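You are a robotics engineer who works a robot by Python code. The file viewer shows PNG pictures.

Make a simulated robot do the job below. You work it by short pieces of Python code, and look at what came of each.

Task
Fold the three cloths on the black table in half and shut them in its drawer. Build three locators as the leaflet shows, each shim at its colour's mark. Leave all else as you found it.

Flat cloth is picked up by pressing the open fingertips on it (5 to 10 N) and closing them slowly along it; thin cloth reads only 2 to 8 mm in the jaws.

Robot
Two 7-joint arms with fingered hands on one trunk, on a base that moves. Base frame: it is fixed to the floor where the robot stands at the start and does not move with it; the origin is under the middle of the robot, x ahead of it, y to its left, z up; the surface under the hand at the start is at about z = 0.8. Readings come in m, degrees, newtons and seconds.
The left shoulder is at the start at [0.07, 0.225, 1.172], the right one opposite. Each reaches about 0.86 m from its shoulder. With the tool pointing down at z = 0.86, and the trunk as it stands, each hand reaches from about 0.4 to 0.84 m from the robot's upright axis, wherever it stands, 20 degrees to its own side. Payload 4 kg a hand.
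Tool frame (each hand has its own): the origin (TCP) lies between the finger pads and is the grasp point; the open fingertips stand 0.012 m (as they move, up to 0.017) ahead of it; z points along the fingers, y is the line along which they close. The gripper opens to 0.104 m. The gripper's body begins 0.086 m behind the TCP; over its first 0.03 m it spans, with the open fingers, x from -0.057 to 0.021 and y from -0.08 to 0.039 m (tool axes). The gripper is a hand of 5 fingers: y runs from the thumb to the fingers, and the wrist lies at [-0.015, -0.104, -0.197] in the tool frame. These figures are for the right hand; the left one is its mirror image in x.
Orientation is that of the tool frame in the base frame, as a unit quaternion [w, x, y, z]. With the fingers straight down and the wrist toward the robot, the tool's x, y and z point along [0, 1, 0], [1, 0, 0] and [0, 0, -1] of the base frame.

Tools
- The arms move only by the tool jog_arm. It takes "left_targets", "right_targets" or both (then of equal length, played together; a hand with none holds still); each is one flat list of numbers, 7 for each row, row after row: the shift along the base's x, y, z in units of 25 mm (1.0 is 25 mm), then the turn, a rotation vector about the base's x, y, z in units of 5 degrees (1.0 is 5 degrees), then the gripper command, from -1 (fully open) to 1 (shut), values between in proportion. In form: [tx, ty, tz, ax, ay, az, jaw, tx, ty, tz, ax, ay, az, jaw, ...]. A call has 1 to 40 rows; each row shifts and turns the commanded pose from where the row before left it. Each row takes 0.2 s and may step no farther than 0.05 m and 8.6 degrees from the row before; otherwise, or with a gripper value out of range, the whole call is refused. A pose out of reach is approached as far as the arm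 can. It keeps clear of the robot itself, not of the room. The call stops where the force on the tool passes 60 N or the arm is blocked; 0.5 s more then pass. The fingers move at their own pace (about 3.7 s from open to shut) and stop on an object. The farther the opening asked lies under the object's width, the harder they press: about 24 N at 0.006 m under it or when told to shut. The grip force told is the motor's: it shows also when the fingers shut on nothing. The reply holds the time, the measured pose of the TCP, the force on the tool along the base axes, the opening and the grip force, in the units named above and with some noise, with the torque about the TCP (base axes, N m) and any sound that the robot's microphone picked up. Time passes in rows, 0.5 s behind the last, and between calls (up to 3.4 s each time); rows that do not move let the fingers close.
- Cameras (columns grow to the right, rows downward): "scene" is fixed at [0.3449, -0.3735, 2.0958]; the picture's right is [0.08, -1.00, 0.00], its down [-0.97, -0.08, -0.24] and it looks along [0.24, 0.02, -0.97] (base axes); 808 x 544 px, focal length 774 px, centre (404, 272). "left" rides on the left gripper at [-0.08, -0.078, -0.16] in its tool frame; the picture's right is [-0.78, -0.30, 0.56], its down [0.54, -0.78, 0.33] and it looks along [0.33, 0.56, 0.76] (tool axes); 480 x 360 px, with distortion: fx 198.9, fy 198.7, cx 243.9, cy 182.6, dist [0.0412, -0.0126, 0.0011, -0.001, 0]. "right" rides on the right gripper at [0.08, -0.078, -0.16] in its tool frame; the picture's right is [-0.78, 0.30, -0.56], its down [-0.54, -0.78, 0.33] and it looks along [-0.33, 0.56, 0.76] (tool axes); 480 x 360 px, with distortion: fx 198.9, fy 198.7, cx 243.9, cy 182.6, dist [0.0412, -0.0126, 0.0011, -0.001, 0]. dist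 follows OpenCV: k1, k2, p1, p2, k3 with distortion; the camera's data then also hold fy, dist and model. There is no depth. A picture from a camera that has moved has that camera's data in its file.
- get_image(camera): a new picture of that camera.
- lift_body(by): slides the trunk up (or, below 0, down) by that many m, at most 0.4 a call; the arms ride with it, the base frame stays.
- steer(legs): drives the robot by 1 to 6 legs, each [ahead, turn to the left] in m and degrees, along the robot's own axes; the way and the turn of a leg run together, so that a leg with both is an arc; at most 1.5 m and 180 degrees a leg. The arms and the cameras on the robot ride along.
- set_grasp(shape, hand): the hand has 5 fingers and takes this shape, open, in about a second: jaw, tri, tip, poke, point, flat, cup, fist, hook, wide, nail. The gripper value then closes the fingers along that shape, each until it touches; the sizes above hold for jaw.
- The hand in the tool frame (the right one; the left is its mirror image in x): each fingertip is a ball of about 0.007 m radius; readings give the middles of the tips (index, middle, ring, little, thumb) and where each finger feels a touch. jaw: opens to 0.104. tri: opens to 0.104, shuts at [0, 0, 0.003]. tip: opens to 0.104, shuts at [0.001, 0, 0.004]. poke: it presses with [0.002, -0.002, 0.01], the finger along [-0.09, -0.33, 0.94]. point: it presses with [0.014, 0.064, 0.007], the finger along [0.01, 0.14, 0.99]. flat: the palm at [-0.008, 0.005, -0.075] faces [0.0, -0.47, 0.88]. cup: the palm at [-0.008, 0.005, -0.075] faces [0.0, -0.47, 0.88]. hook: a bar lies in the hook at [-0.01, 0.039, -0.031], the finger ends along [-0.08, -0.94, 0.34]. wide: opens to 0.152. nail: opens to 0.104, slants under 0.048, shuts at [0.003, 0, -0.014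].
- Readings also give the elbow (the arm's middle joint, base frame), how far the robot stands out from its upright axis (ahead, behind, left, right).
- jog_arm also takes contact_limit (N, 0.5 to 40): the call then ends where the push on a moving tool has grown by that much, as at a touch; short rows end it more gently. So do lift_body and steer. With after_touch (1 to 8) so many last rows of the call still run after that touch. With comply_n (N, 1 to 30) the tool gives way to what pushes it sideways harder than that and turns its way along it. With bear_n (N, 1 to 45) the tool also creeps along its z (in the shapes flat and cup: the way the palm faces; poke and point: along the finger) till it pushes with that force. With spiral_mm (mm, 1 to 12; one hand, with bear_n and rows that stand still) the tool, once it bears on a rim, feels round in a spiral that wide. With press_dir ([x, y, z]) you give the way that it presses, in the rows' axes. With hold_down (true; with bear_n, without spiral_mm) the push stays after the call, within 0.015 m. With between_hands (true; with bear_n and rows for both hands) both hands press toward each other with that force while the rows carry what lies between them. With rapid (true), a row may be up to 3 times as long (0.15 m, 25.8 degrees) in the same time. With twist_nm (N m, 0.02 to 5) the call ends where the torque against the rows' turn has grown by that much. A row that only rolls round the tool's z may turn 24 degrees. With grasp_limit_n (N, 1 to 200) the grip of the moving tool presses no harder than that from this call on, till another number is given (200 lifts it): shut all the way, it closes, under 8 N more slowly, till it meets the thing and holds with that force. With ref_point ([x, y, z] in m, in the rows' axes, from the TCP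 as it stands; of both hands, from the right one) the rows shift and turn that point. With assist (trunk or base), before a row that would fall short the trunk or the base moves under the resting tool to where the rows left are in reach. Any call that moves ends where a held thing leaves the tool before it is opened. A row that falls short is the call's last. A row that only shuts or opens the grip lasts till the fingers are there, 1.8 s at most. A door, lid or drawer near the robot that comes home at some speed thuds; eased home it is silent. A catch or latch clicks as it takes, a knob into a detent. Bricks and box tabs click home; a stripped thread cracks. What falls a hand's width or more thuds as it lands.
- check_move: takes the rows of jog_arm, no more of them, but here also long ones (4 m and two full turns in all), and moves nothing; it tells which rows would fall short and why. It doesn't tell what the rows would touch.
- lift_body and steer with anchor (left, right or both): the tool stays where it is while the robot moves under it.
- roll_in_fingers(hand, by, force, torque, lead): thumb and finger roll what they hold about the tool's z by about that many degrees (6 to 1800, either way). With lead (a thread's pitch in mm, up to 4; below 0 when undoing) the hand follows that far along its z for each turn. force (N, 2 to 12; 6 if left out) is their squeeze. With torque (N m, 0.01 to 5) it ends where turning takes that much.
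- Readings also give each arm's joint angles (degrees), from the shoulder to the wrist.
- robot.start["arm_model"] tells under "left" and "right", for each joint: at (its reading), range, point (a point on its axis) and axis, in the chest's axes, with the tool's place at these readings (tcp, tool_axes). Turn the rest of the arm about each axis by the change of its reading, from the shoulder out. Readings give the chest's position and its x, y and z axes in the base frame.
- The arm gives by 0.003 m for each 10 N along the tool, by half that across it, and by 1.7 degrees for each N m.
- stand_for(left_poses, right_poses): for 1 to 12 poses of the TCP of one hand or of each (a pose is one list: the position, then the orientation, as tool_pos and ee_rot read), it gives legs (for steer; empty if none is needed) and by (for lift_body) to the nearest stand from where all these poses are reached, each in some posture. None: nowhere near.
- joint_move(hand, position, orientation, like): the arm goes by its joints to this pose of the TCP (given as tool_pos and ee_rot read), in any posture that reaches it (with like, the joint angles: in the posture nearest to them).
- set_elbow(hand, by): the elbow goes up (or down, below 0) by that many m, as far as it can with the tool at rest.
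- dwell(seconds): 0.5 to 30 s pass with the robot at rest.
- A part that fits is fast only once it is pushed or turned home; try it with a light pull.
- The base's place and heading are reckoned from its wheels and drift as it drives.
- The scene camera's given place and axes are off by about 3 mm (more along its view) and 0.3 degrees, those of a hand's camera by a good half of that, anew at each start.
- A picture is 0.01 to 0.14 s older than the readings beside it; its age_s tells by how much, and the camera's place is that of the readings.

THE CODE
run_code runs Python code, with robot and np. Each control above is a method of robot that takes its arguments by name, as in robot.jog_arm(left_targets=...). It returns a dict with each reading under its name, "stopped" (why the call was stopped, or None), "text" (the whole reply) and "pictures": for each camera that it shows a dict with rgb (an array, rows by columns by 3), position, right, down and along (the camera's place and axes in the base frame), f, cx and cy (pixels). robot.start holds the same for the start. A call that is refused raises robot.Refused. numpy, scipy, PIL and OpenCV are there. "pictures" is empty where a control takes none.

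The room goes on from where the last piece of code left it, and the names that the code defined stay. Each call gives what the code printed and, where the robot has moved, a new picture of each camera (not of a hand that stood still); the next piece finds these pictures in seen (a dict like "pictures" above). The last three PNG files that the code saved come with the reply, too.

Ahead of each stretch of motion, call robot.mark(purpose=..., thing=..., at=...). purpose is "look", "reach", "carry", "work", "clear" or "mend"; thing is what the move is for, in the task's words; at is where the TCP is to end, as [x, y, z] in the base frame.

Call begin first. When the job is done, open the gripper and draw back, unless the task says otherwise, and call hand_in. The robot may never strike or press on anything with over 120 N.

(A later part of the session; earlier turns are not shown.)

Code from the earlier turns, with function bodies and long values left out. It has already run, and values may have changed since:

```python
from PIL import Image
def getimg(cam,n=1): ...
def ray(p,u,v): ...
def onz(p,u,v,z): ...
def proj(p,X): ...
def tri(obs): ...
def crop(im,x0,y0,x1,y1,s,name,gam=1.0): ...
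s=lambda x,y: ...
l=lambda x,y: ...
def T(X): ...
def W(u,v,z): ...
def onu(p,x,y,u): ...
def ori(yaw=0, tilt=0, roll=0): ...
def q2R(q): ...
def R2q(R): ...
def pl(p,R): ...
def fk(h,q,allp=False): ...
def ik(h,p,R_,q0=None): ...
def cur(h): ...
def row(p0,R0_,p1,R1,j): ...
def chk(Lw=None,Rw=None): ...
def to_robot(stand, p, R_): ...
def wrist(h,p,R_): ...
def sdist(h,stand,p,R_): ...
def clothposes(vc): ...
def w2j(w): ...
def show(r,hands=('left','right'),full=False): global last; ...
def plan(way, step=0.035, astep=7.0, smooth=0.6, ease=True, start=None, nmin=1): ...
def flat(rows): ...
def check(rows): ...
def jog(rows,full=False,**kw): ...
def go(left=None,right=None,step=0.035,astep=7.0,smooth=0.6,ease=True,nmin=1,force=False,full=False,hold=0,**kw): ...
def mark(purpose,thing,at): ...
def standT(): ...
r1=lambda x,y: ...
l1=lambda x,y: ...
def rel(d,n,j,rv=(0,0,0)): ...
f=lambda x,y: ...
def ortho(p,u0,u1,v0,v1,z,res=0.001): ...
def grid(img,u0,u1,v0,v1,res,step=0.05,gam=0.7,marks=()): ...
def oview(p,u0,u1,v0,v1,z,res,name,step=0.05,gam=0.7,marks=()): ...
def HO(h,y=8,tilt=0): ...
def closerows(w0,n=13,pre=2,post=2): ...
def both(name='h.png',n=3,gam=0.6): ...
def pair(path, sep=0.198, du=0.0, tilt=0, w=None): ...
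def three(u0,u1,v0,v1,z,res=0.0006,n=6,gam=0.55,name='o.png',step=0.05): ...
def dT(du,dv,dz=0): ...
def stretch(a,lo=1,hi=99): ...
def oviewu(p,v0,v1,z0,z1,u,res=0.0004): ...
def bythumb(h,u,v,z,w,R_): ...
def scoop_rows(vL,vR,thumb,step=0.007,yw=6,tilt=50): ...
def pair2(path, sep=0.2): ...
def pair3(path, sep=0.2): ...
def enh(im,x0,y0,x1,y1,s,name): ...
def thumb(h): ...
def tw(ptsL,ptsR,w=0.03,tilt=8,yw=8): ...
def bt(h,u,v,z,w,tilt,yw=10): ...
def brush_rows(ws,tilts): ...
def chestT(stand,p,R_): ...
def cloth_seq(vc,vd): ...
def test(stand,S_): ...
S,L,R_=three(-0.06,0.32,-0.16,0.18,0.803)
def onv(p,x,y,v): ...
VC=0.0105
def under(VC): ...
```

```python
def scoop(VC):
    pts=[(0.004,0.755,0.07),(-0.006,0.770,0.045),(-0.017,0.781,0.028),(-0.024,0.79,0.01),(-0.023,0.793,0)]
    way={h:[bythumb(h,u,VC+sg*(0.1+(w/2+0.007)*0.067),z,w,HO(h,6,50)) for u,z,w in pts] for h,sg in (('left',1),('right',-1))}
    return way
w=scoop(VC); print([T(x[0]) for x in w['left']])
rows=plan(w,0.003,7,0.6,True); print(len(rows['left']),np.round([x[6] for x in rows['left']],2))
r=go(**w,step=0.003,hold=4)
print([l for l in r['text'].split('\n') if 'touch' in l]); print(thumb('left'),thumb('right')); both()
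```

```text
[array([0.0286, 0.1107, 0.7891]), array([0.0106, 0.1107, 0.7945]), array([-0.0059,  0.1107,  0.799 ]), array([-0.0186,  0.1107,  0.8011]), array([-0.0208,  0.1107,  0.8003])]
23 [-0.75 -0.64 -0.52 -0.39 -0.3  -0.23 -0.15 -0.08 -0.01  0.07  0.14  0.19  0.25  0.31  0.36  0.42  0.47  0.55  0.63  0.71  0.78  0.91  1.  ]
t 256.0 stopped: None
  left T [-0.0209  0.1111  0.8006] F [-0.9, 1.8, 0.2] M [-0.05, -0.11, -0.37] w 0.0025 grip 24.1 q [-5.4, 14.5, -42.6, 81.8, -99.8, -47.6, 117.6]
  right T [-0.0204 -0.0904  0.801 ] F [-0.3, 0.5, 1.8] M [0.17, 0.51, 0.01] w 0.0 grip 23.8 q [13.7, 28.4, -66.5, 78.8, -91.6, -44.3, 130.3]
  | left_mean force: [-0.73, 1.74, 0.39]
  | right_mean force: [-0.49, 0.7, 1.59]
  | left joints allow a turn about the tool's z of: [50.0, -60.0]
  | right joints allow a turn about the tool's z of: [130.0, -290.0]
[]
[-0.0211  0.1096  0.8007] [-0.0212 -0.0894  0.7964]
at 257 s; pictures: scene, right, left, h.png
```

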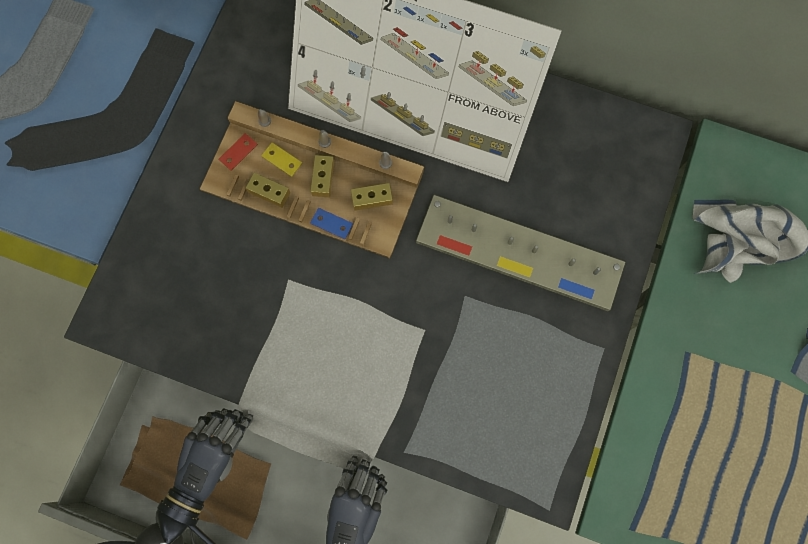

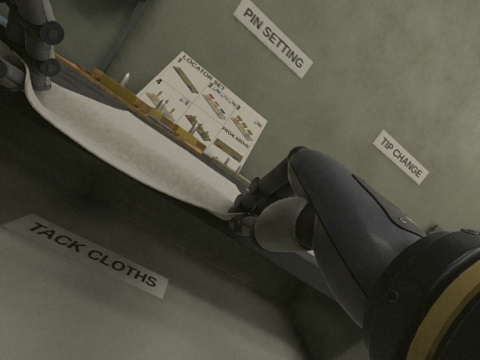

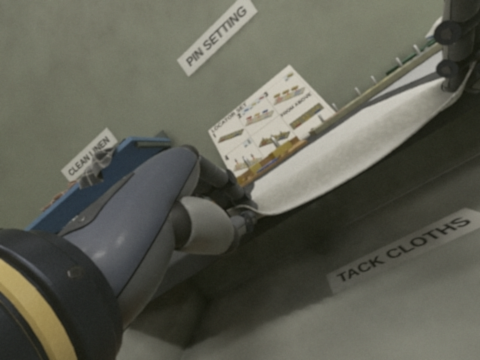

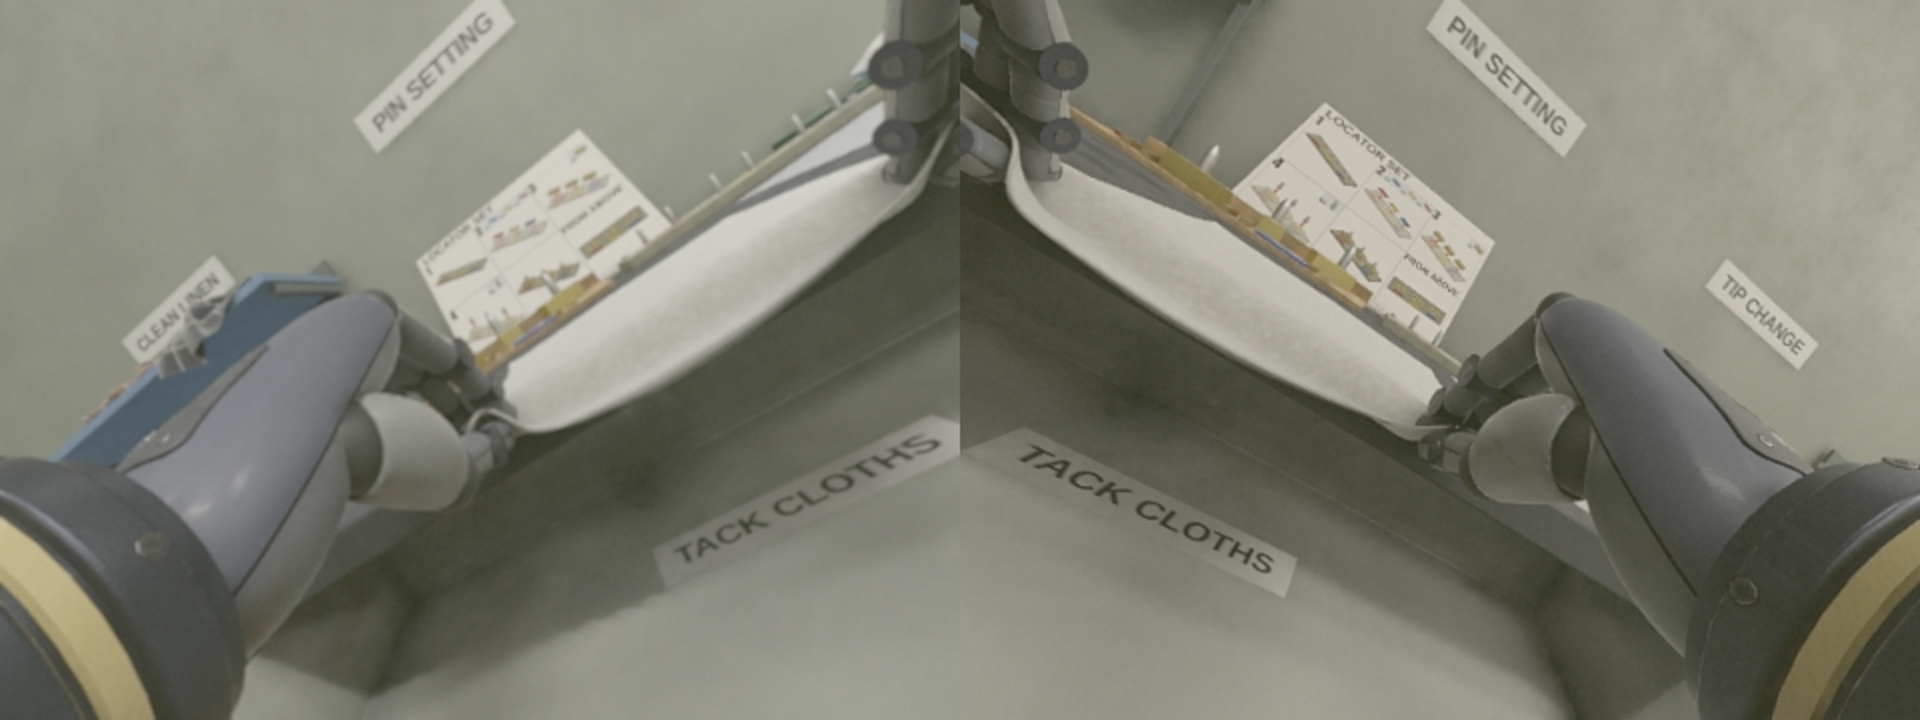

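```python
VD=-0.172
for h,sg in (('left',1),('right',-1)):
    pass
print(test((*standT(),0.13),cloth_seq(VC,VD)))
mark('carry','white cloth',W(-0.195,VD,0.93))
w=pair2([(-0.015,VC,0.86,40,6),(0.02,VC,1.0,22,7),(0.01,VC,1.075,15,7),(-0.055,-0.01,1.065,12,8),(-0.11,-0.09,1.0,6,8),(-0.17,-0.16,0.95,2,8),(-0.195,VD,0.93,0,8)],sep=0.202)
rows=plan(w,0.02,5,0.9,True); print(len(rows['left']),check(rows))
```

```text
[('left', [0, 0, 0, 0, 0, 0, 0, 0, 0, 0, 0, 0, 0], np.float64(0.31), np.float64(0.57)), ('right', [0, 0, 0, 0, 0, 0, 0, 0, 0, 0, 0, 0, 0], np.float64(0.3), np.float64(0.56))]
32 every row is in reach
at 257 s; pictures: scene
```

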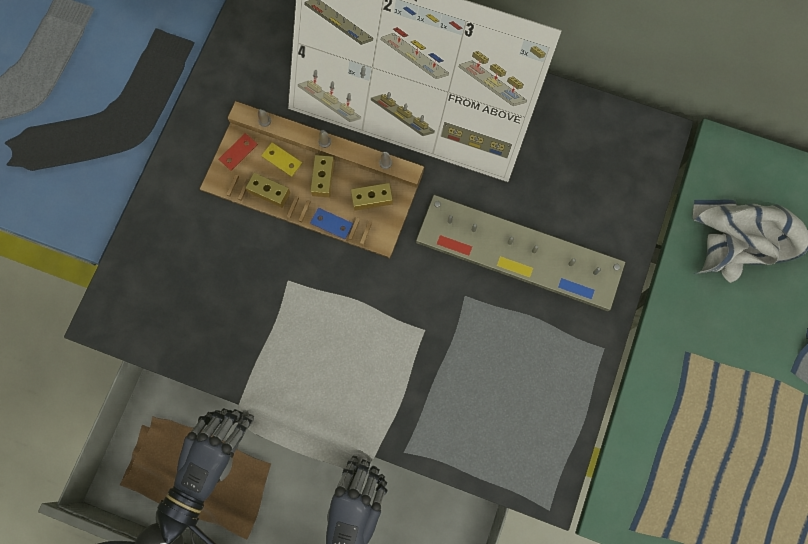

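```python
r=jog(rows)
S,L,R_=three(-0.30,0.02,-0.38,0.04,0.68); both()
```

```text
t 263.7 stopped: None
  left T [-0.195  -0.0716  0.9297] F [0.2, -0.1, 0.0] M [0.17, 0.04, 0.17] w 0.0012 grip 24.2 q [23.4, -1.4, -74.4, 111.2, -14.3, -108.9, 70.3]
  right T [-0.1954 -0.2728  0.9292] F [0.0, 1.0, 1.6] M [0.02, 0.32, 0.04] w 0.0 grip 24.6 q [25.9, 85.0, -64.9, 131.6, 24.9, -38.6, 56.4]
  | left joints allow a turn about the tool's z of: [270.0, -10.0]
  | right joints allow a turn about the tool's z of: [120.0, -10.0]
at 266 s; pictures: scene, right, left, h.png
```

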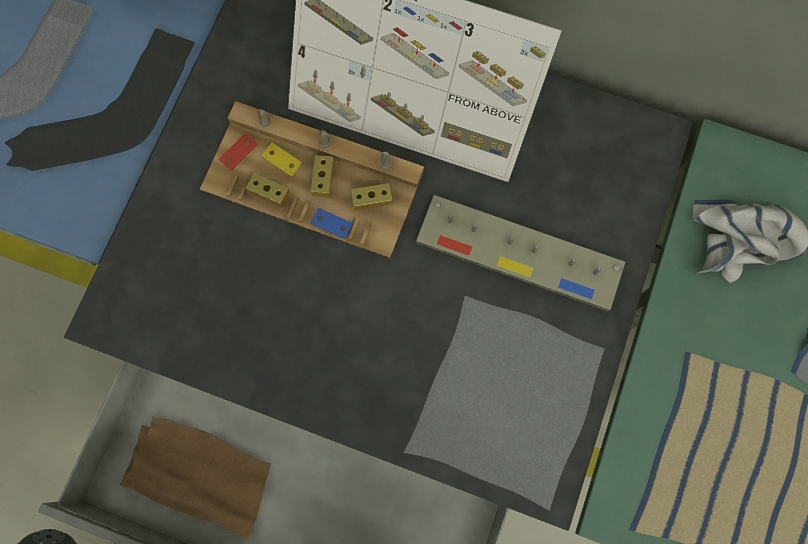

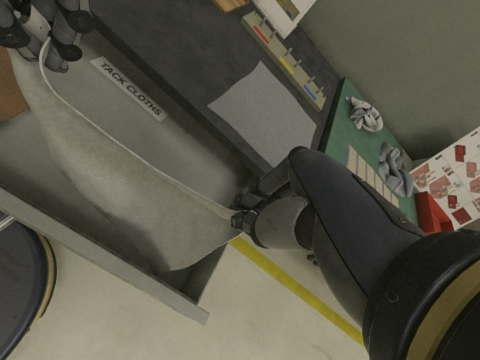

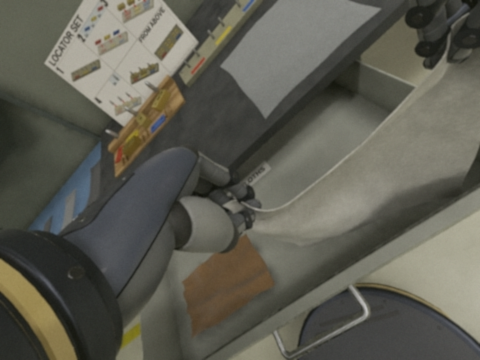

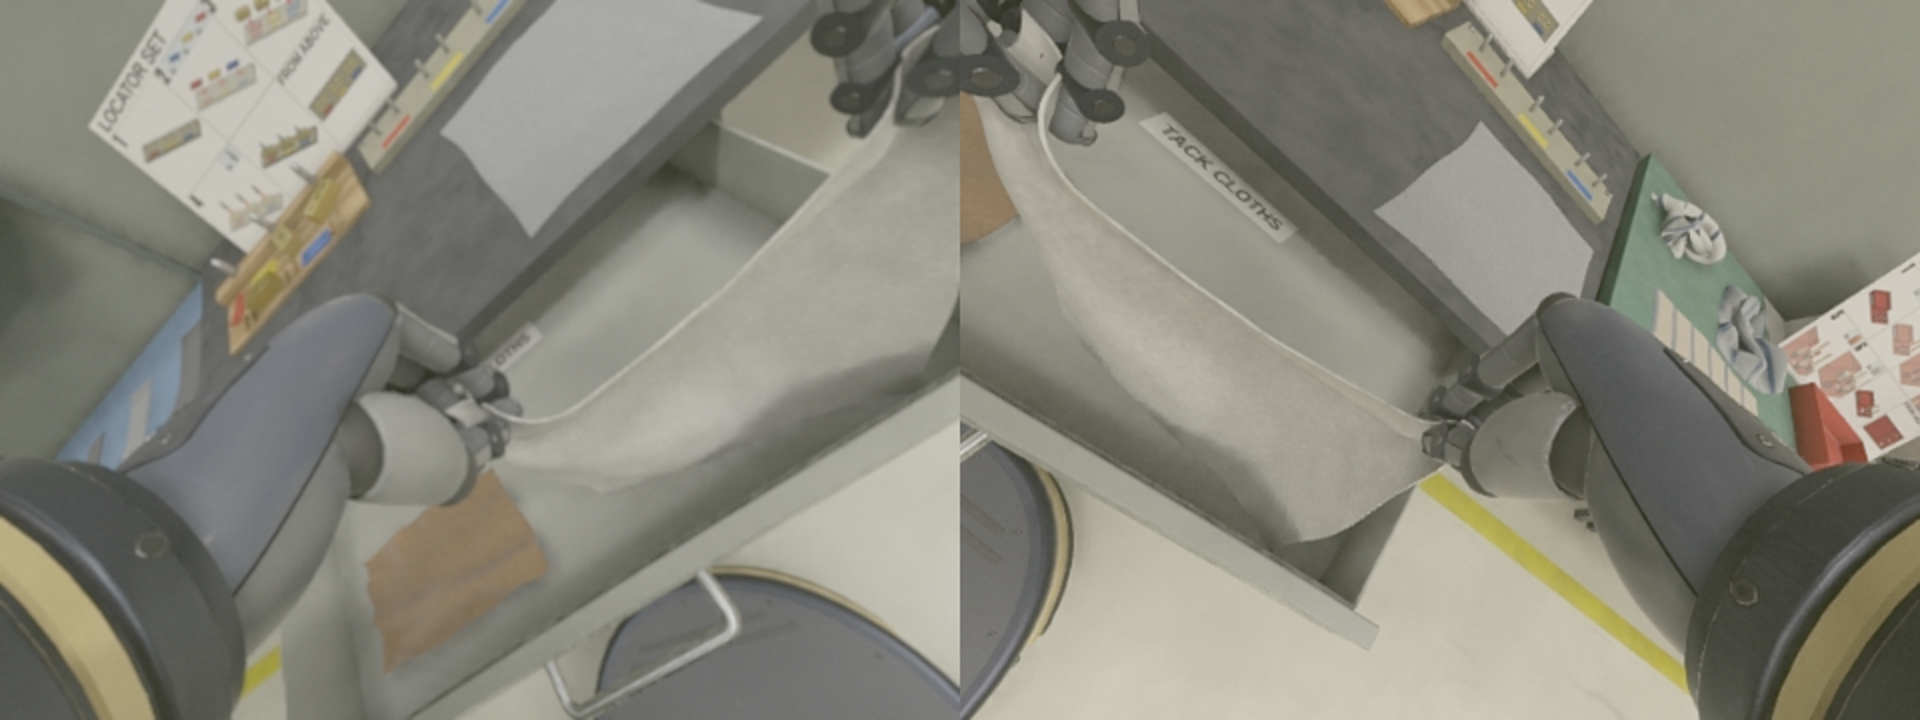

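```python
L=getimg('left',4); R_=getimg('right',4)
Image.fromarray(np.hstack([oview(p,-0.32,0.02,-0.38,0.04,0.68,0.0006,None,gam=0.7) for p in (L,R_)])).save('d.png')
enh(R_,0,100,280,340,5,'a.png'); enh(L,200,60,480,300,5,'b.png')
print(T(L['position']),T(R_['position']))
```

```text
[-0.2832 -0.1379  1.0909] [-0.2827 -0.2042  1.0898]
at 266 s; pictures: d.png, a.png, b.png
```

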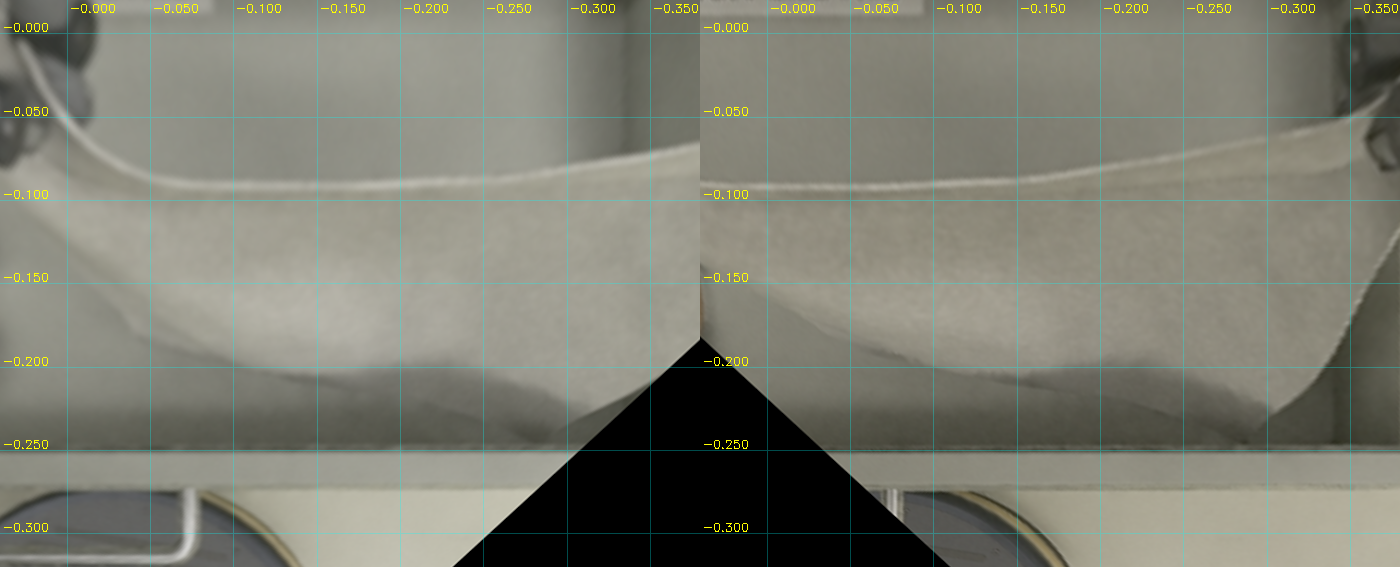

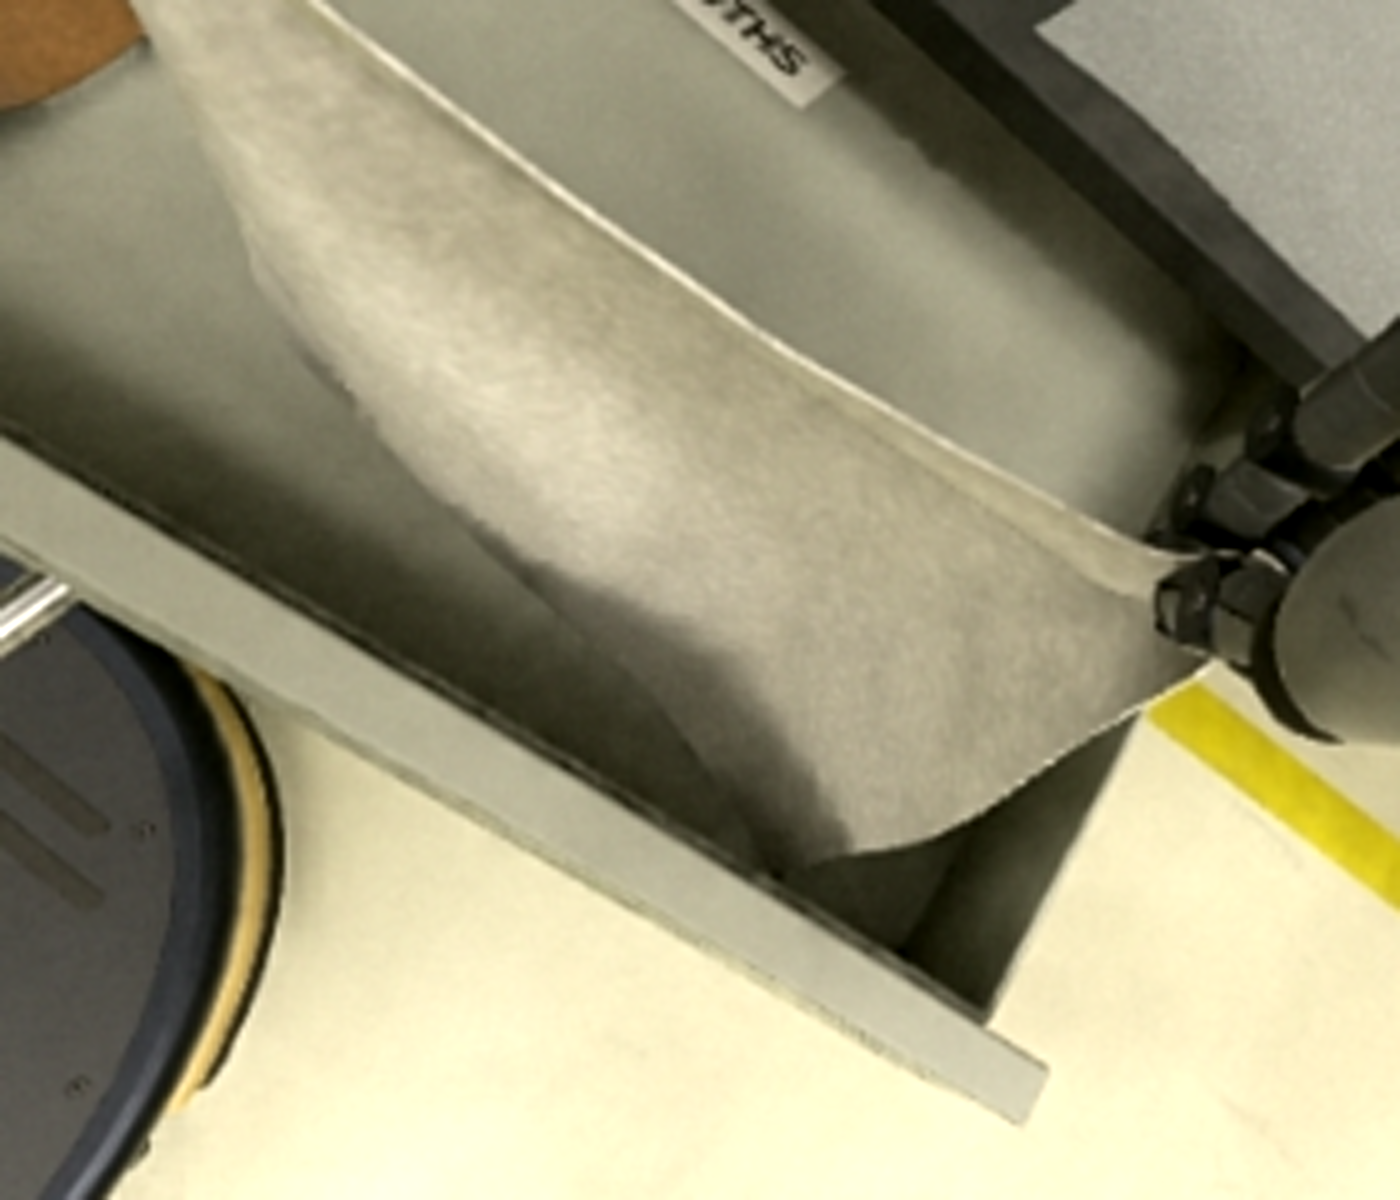

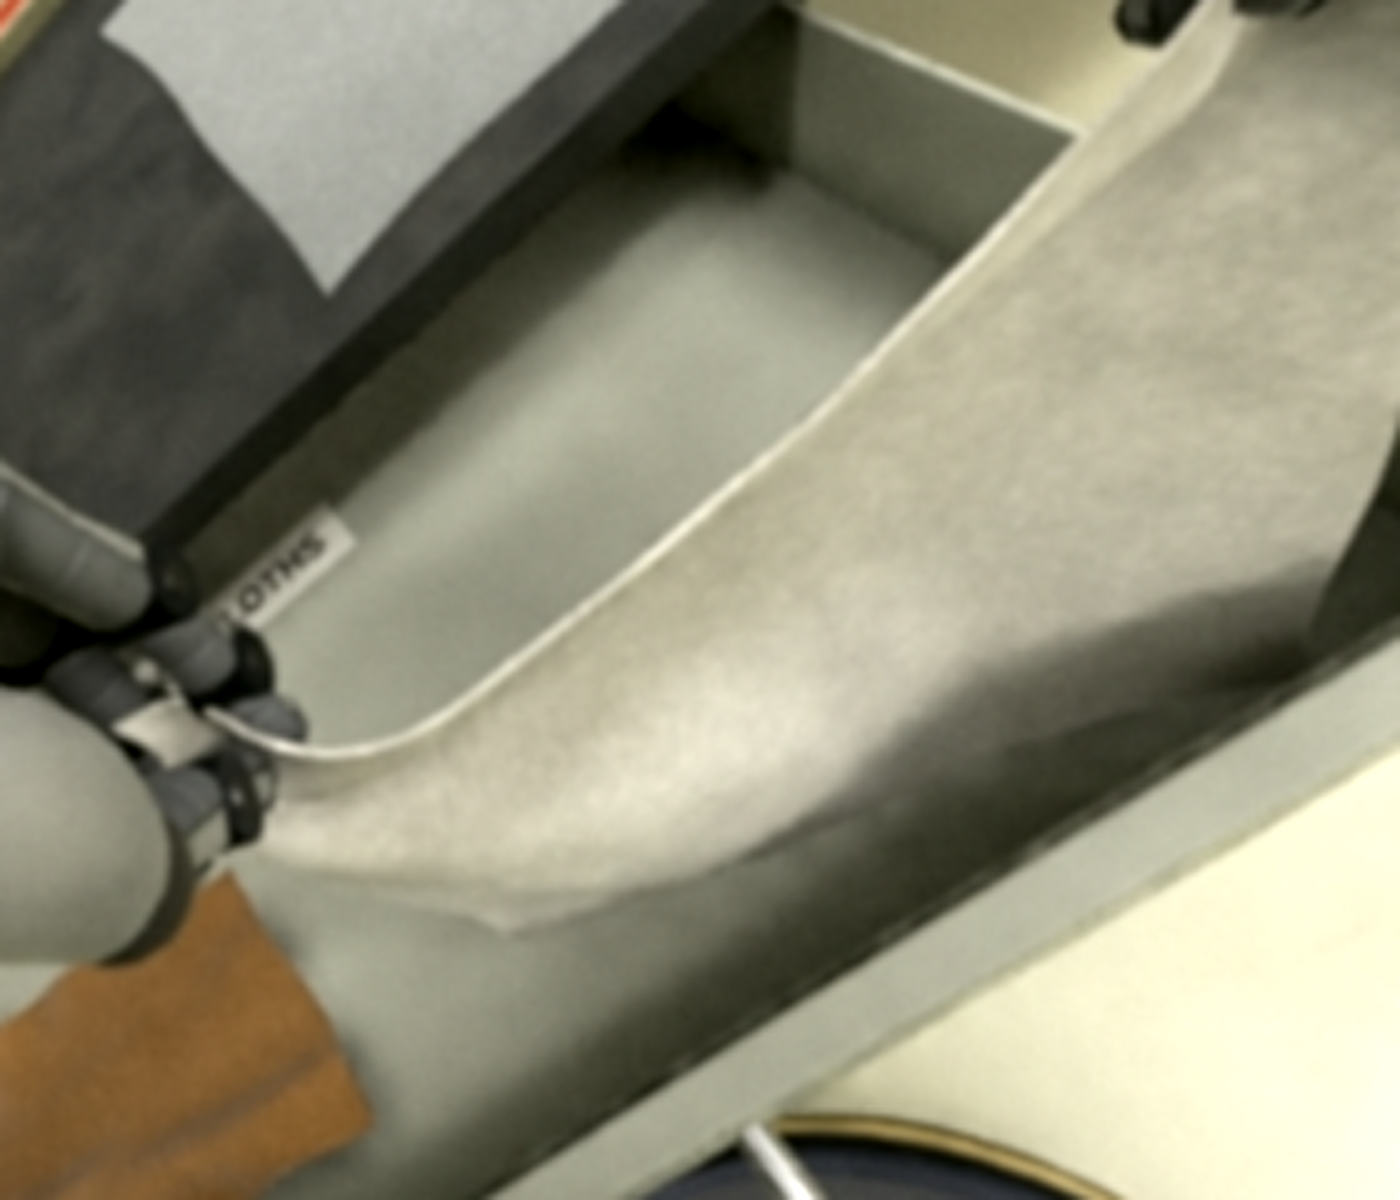

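```python
mark('work','white cloth',W(-0.15,VD,0.68))
w=pair2([(-0.17,VD,0.908,3,8),(-0.135,VD,0.88,7,8),(-0.09,VD,0.838,13,8),(-0.045,VD,0.792,20,8)],sep=0.202)
r=go(**w,step=0.014,astep=4,hold=1)
S,L,R_=three(-0.30,0.02,-0.38,0.04,0.66,name='e.png'); both()
```

```text
t 269.4 stopped: None
  left T [-0.0444 -0.0719  0.7923] F [-2.1, 1.3, 0.7] M [-0.12, -0.27, -0.19] w 0.0012 grip 24.2 q [27.2, 2.8, -78.6, 76.1, -30.5, -71.1, 89.4]
  right T [-0.0448 -0.273   0.7919] F [0.0, 1.1, 0.3] M [-0.1, 0.1, -0.04] w 0.0 grip 23.9 q [14.5, 51.1, -52.3, 89.0, -14.0, -14.4, 69.3]
  | left joints allow a turn about the tool's z of: [100.0, -20.0]
  | right joints allow a turn about the tool's z of: [270.0, -290.0]
at 270 s; pictures: scene, right, left, h.png
```

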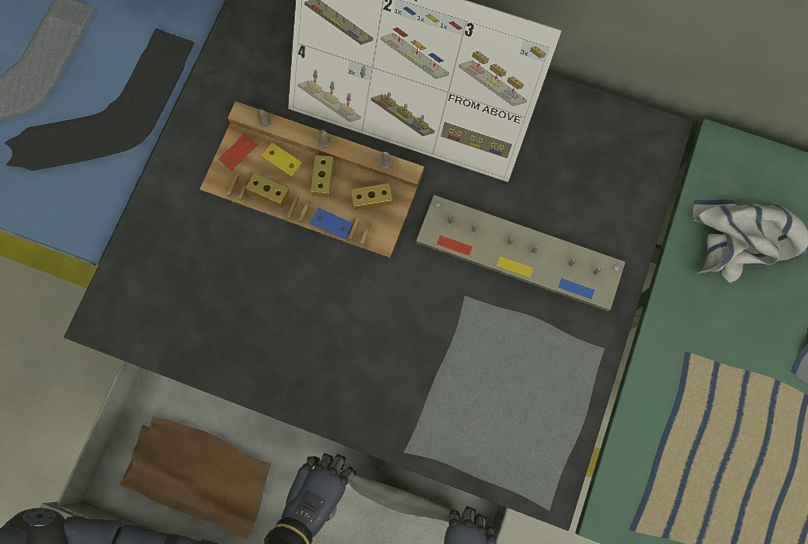

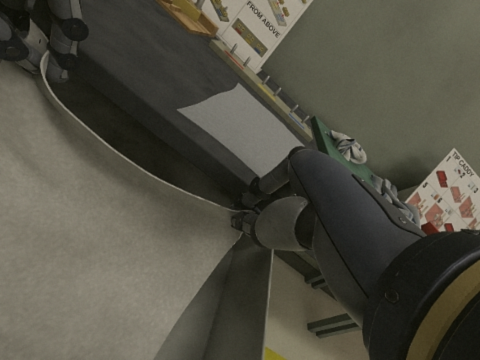

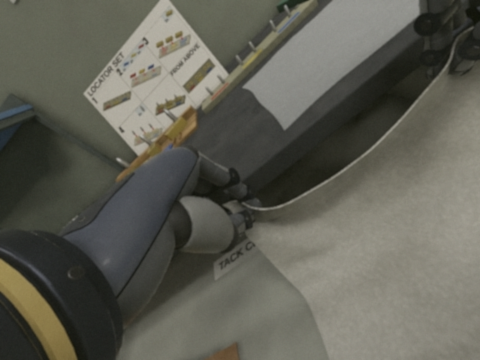

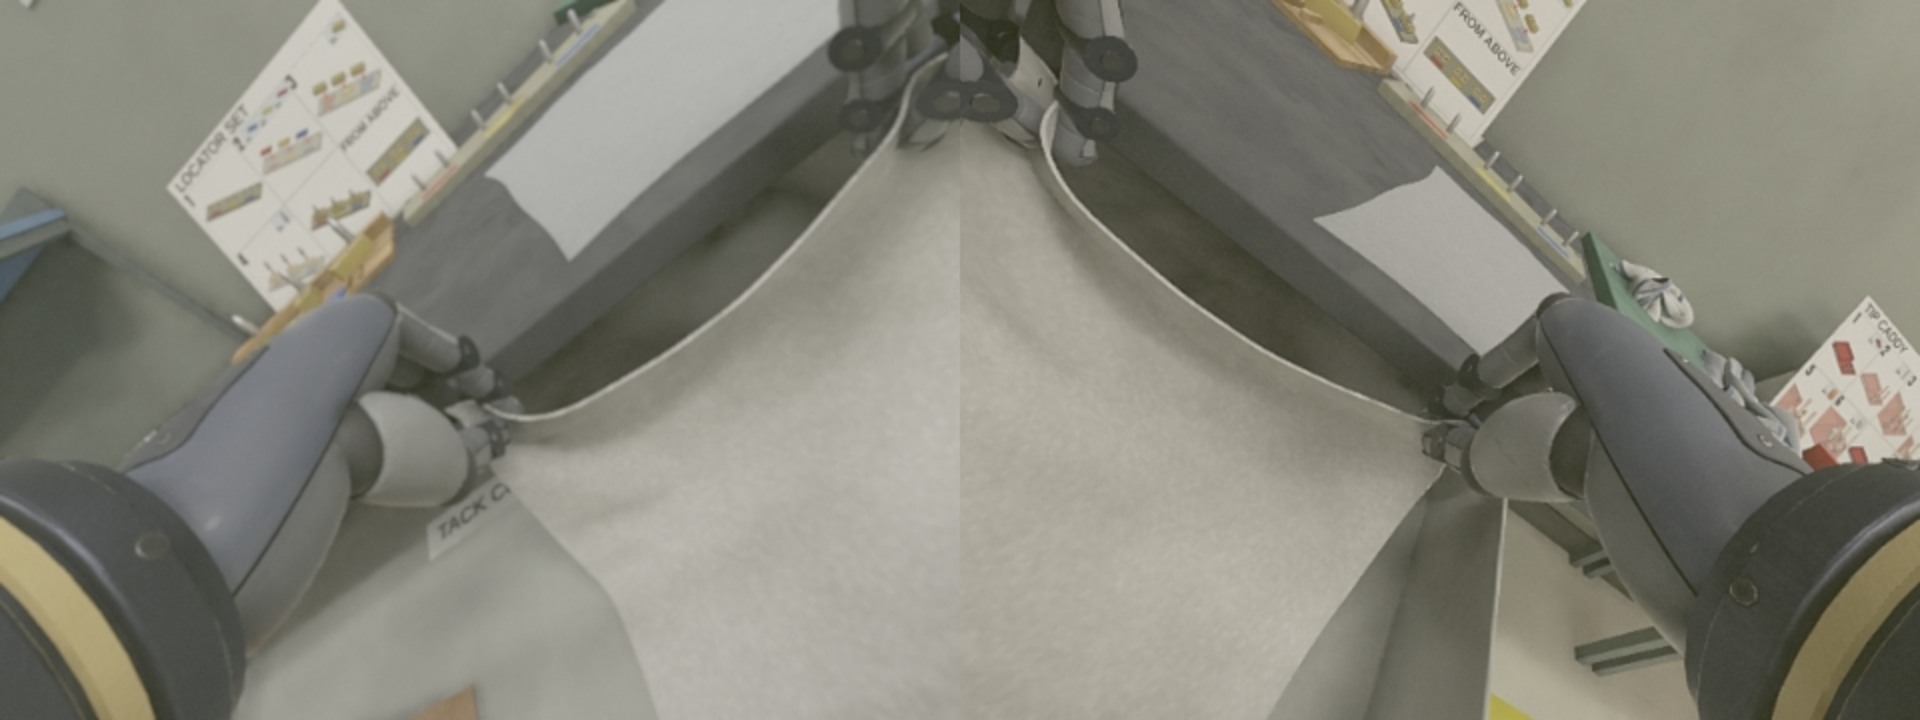

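```python
for x,y in [(250,238),(275,263),(300,290),(313,318),(328,356)]: print('L',onv(L,x,y,-0.047),T(onz(L,x,y,0.659)))
for x,y in [(240,237),(220,262),(200,287),(180,317),(156,356)]: print('R',onv(R_,x,y,-0.295),T(onz(R_,x,y,0.659)))
Image.fromarray(np.hstack([oview(p,-0.32,0.02,-0.38,0.04,0.66,0.0007,None,gam=0.7) for p in (L,R_,S)])).save('d.png')
```

```text
L [-0.03   -0.047   0.7544] [0.0593 0.0027 0.659 ]
L [-0.0439 -0.047   0.7096] [-0.0101 -0.0263  0.659 ]
L [-0.0624 -0.047   0.6635] [-0.0603 -0.0455  0.659 ]
L [-0.093  -0.047   0.6608] [-0.0924 -0.0464  0.659 ]
L [-0.1268 -0.047   0.6654] [-0.1254 -0.0449  0.659 ]
R [-0.0322 -0.295   0.7619] [ 0.0674 -0.3502  0.659 ]
R [-0.0516 -0.295   0.7327] [ 0.0006 -0.3282  0.659 ]
R [-0.0706 -0.295   0.704 ] [-0.0471 -0.3125  0.659 ]
R [-0.0955 -0.295   0.6821] [-0.087  -0.3032  0.659 ]
R [-0.1252 -0.295   0.6624] [-0.1244 -0.2961  0.659 ]
at 270 s; pictures: d.png
```

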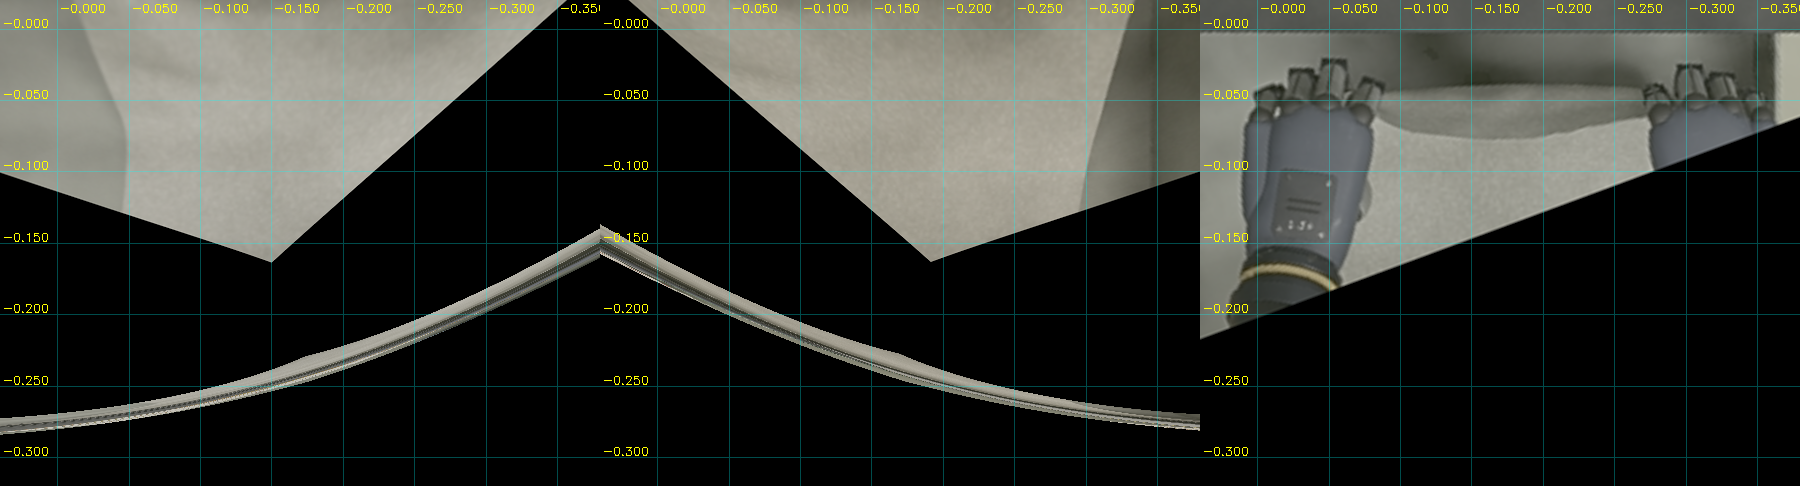

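```python
def pair4(path,sep=0.202,yaw=0):
    # (u left, u right, vc, z, tilt, inward yaw[, width]); the pair is yawed with the skew
    out={'left':[],'right':[]}
    for p in path:
        sk=np.degrees(np.arctan2(p[1]-p[0],sep)); half=np.sqrt(sep**2-(p[1]-p[0])**2)/2
        for h,sg,u in (('left',1,p[0]),('right',-1,p[1])):
            out[h].append((W(u,p[2]+sg*half,p[3]),ori(sk-sg*p[5],p[4]),p[6] if len(p)>6 else None))
    return out
w=pair4([(-0.046,-0.058,VD,0.777,18,8),(-0.075,-0.098,VD,0.762,10,8),(-0.105,-0.13,VD,0.738,3,8)])
r=go(**w,step=0.011,astep=4,hold=1)
L=getimg('left',4); R_=getimg('right',4); S=getimg('scene',4)
Image.fromarray(np.hstack([oview(p,-0.32,0.02,-0.38,0.04,0.66,0.0007,None,gam=0.7) for p in (L,R_,S)])).save('d.png'); both()
```

```text
t 272.3 stopped: None
  left T [-0.1059 -0.0709  0.7379] F [-1.5, 0.2, -1.3] M [0.03, -0.45, 0.1] w 0.0012 grip 23.7 q [25.6, 3.3, -78.7, 75.3, -13.9, -66.6, 79.1]
  right T [-0.129  -0.2726  0.7385] F [0.0, 1.2, 0.4] M [-0.04, 0.23, 0.1] w 0.0 grip 24.1 q [14.7, 54.3, -61.5, 93.8, 1.7, -29.2, 64.4]
  | left joints allow a turn about the tool's z of: [70.0, -20.0]
  | right joints allow a turn about the tool's z of: [220.0, -310.0]
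at 273 s; pictures: scene, right, left, d.png, h.png
```

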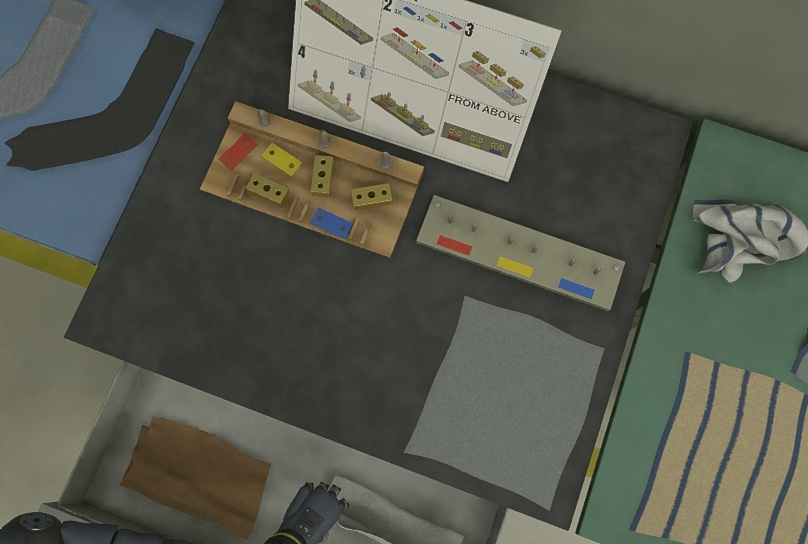

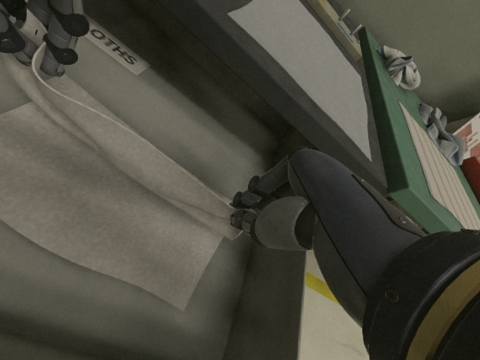

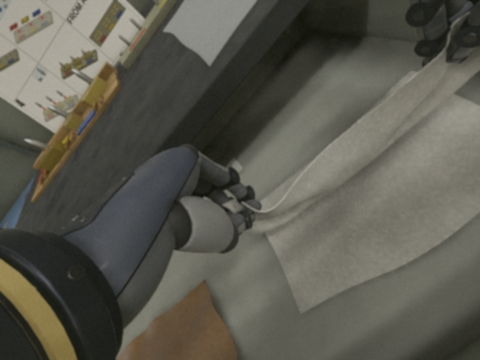

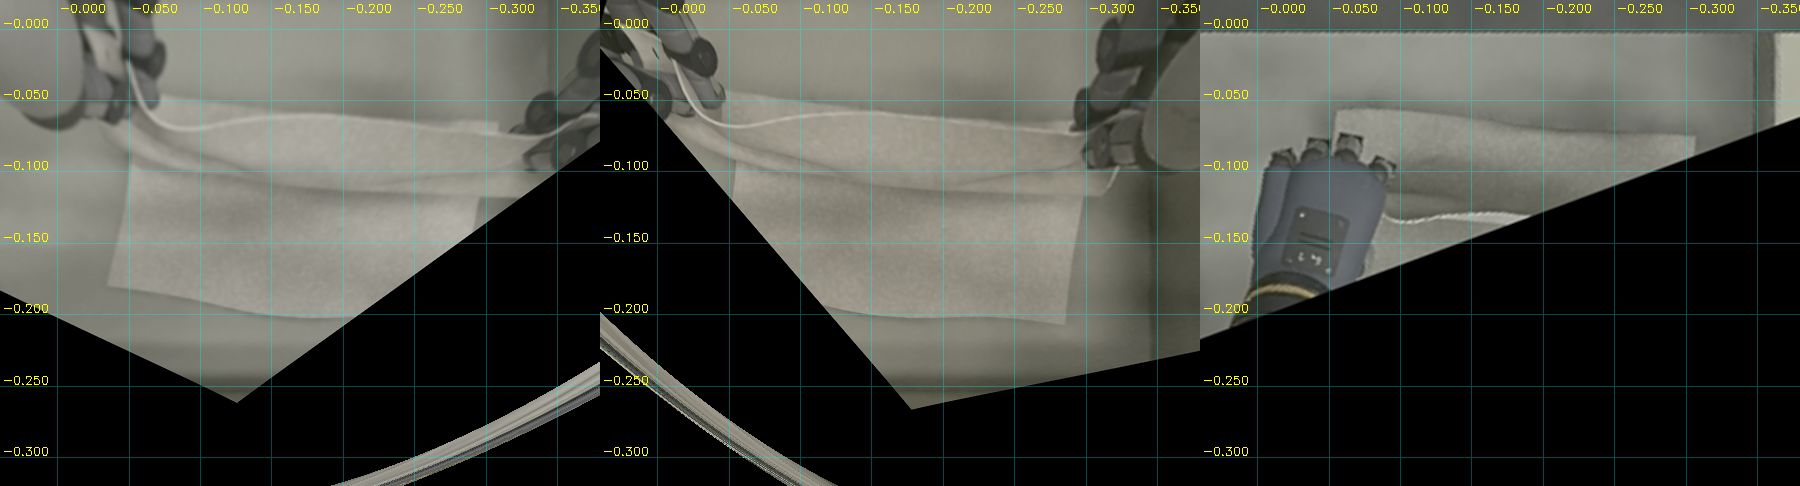

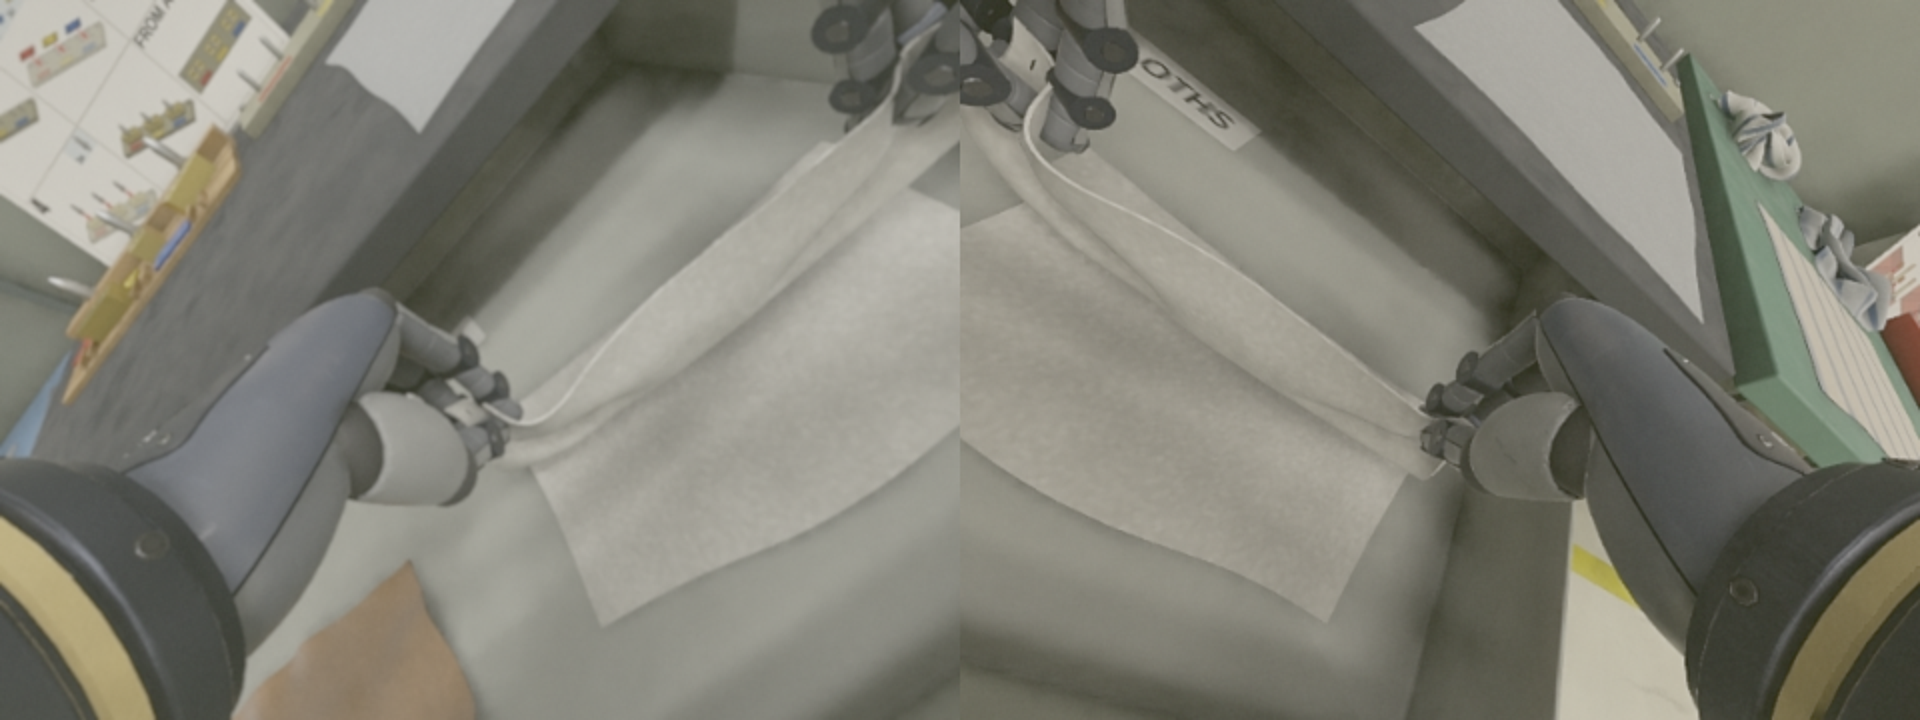

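```python
w=pair4([(-0.135,-0.154,-0.165,0.712,2,8),(-0.155,-0.172,-0.161,0.684,0,8)],sep=0.198)
r=go(**w,step=0.010,astep=4,hold=2)
L=getimg('left',4); R_=getimg('right',4); S=getimg('scene',4)
Image.fromarray(np.hstack([oview(p,-0.32,0.02,-0.38,0.04,0.664,0.0007,None,gam=0.7) for p in (L,R_,S)])).save('d.png'); both(); print(T(L['position']),T(R_['position']))
```

```text
t 274.8 stopped: None
  left T [-0.1546 -0.0625  0.684 ] F [-0.8, -0.6, -0.1] M [0.11, -0.14, 0.12] w 0.0012 grip 24.0 q [19.7, 1.2, -79.9, 68.5, -18.5, -63.2, 84.7]
  right T [-0.1729 -0.2593  0.6835] F [0.2, 0.9, 1.3] M [-0.11, 0.22, 0.03] w 0.0 grip 23.5 q [10.1, 50.4, -62.9, 87.8, -5.2, -26.0, 67.0]
  | left_mean force: [-0.85, -0.44, -0.32]
  | right_mean force: [0.18, 0.92, 1.19]
  | left joints allow a turn about the tool's z of: [90.0, -20.0]
  | right joints allow a turn about the tool's z of: [210.0, -310.0]
[-0.2488 -0.1219  0.8444] [-0.2536 -0.1828  0.844 ]
at 275 s; pictures: scene, right, left, d.png, h.png
```

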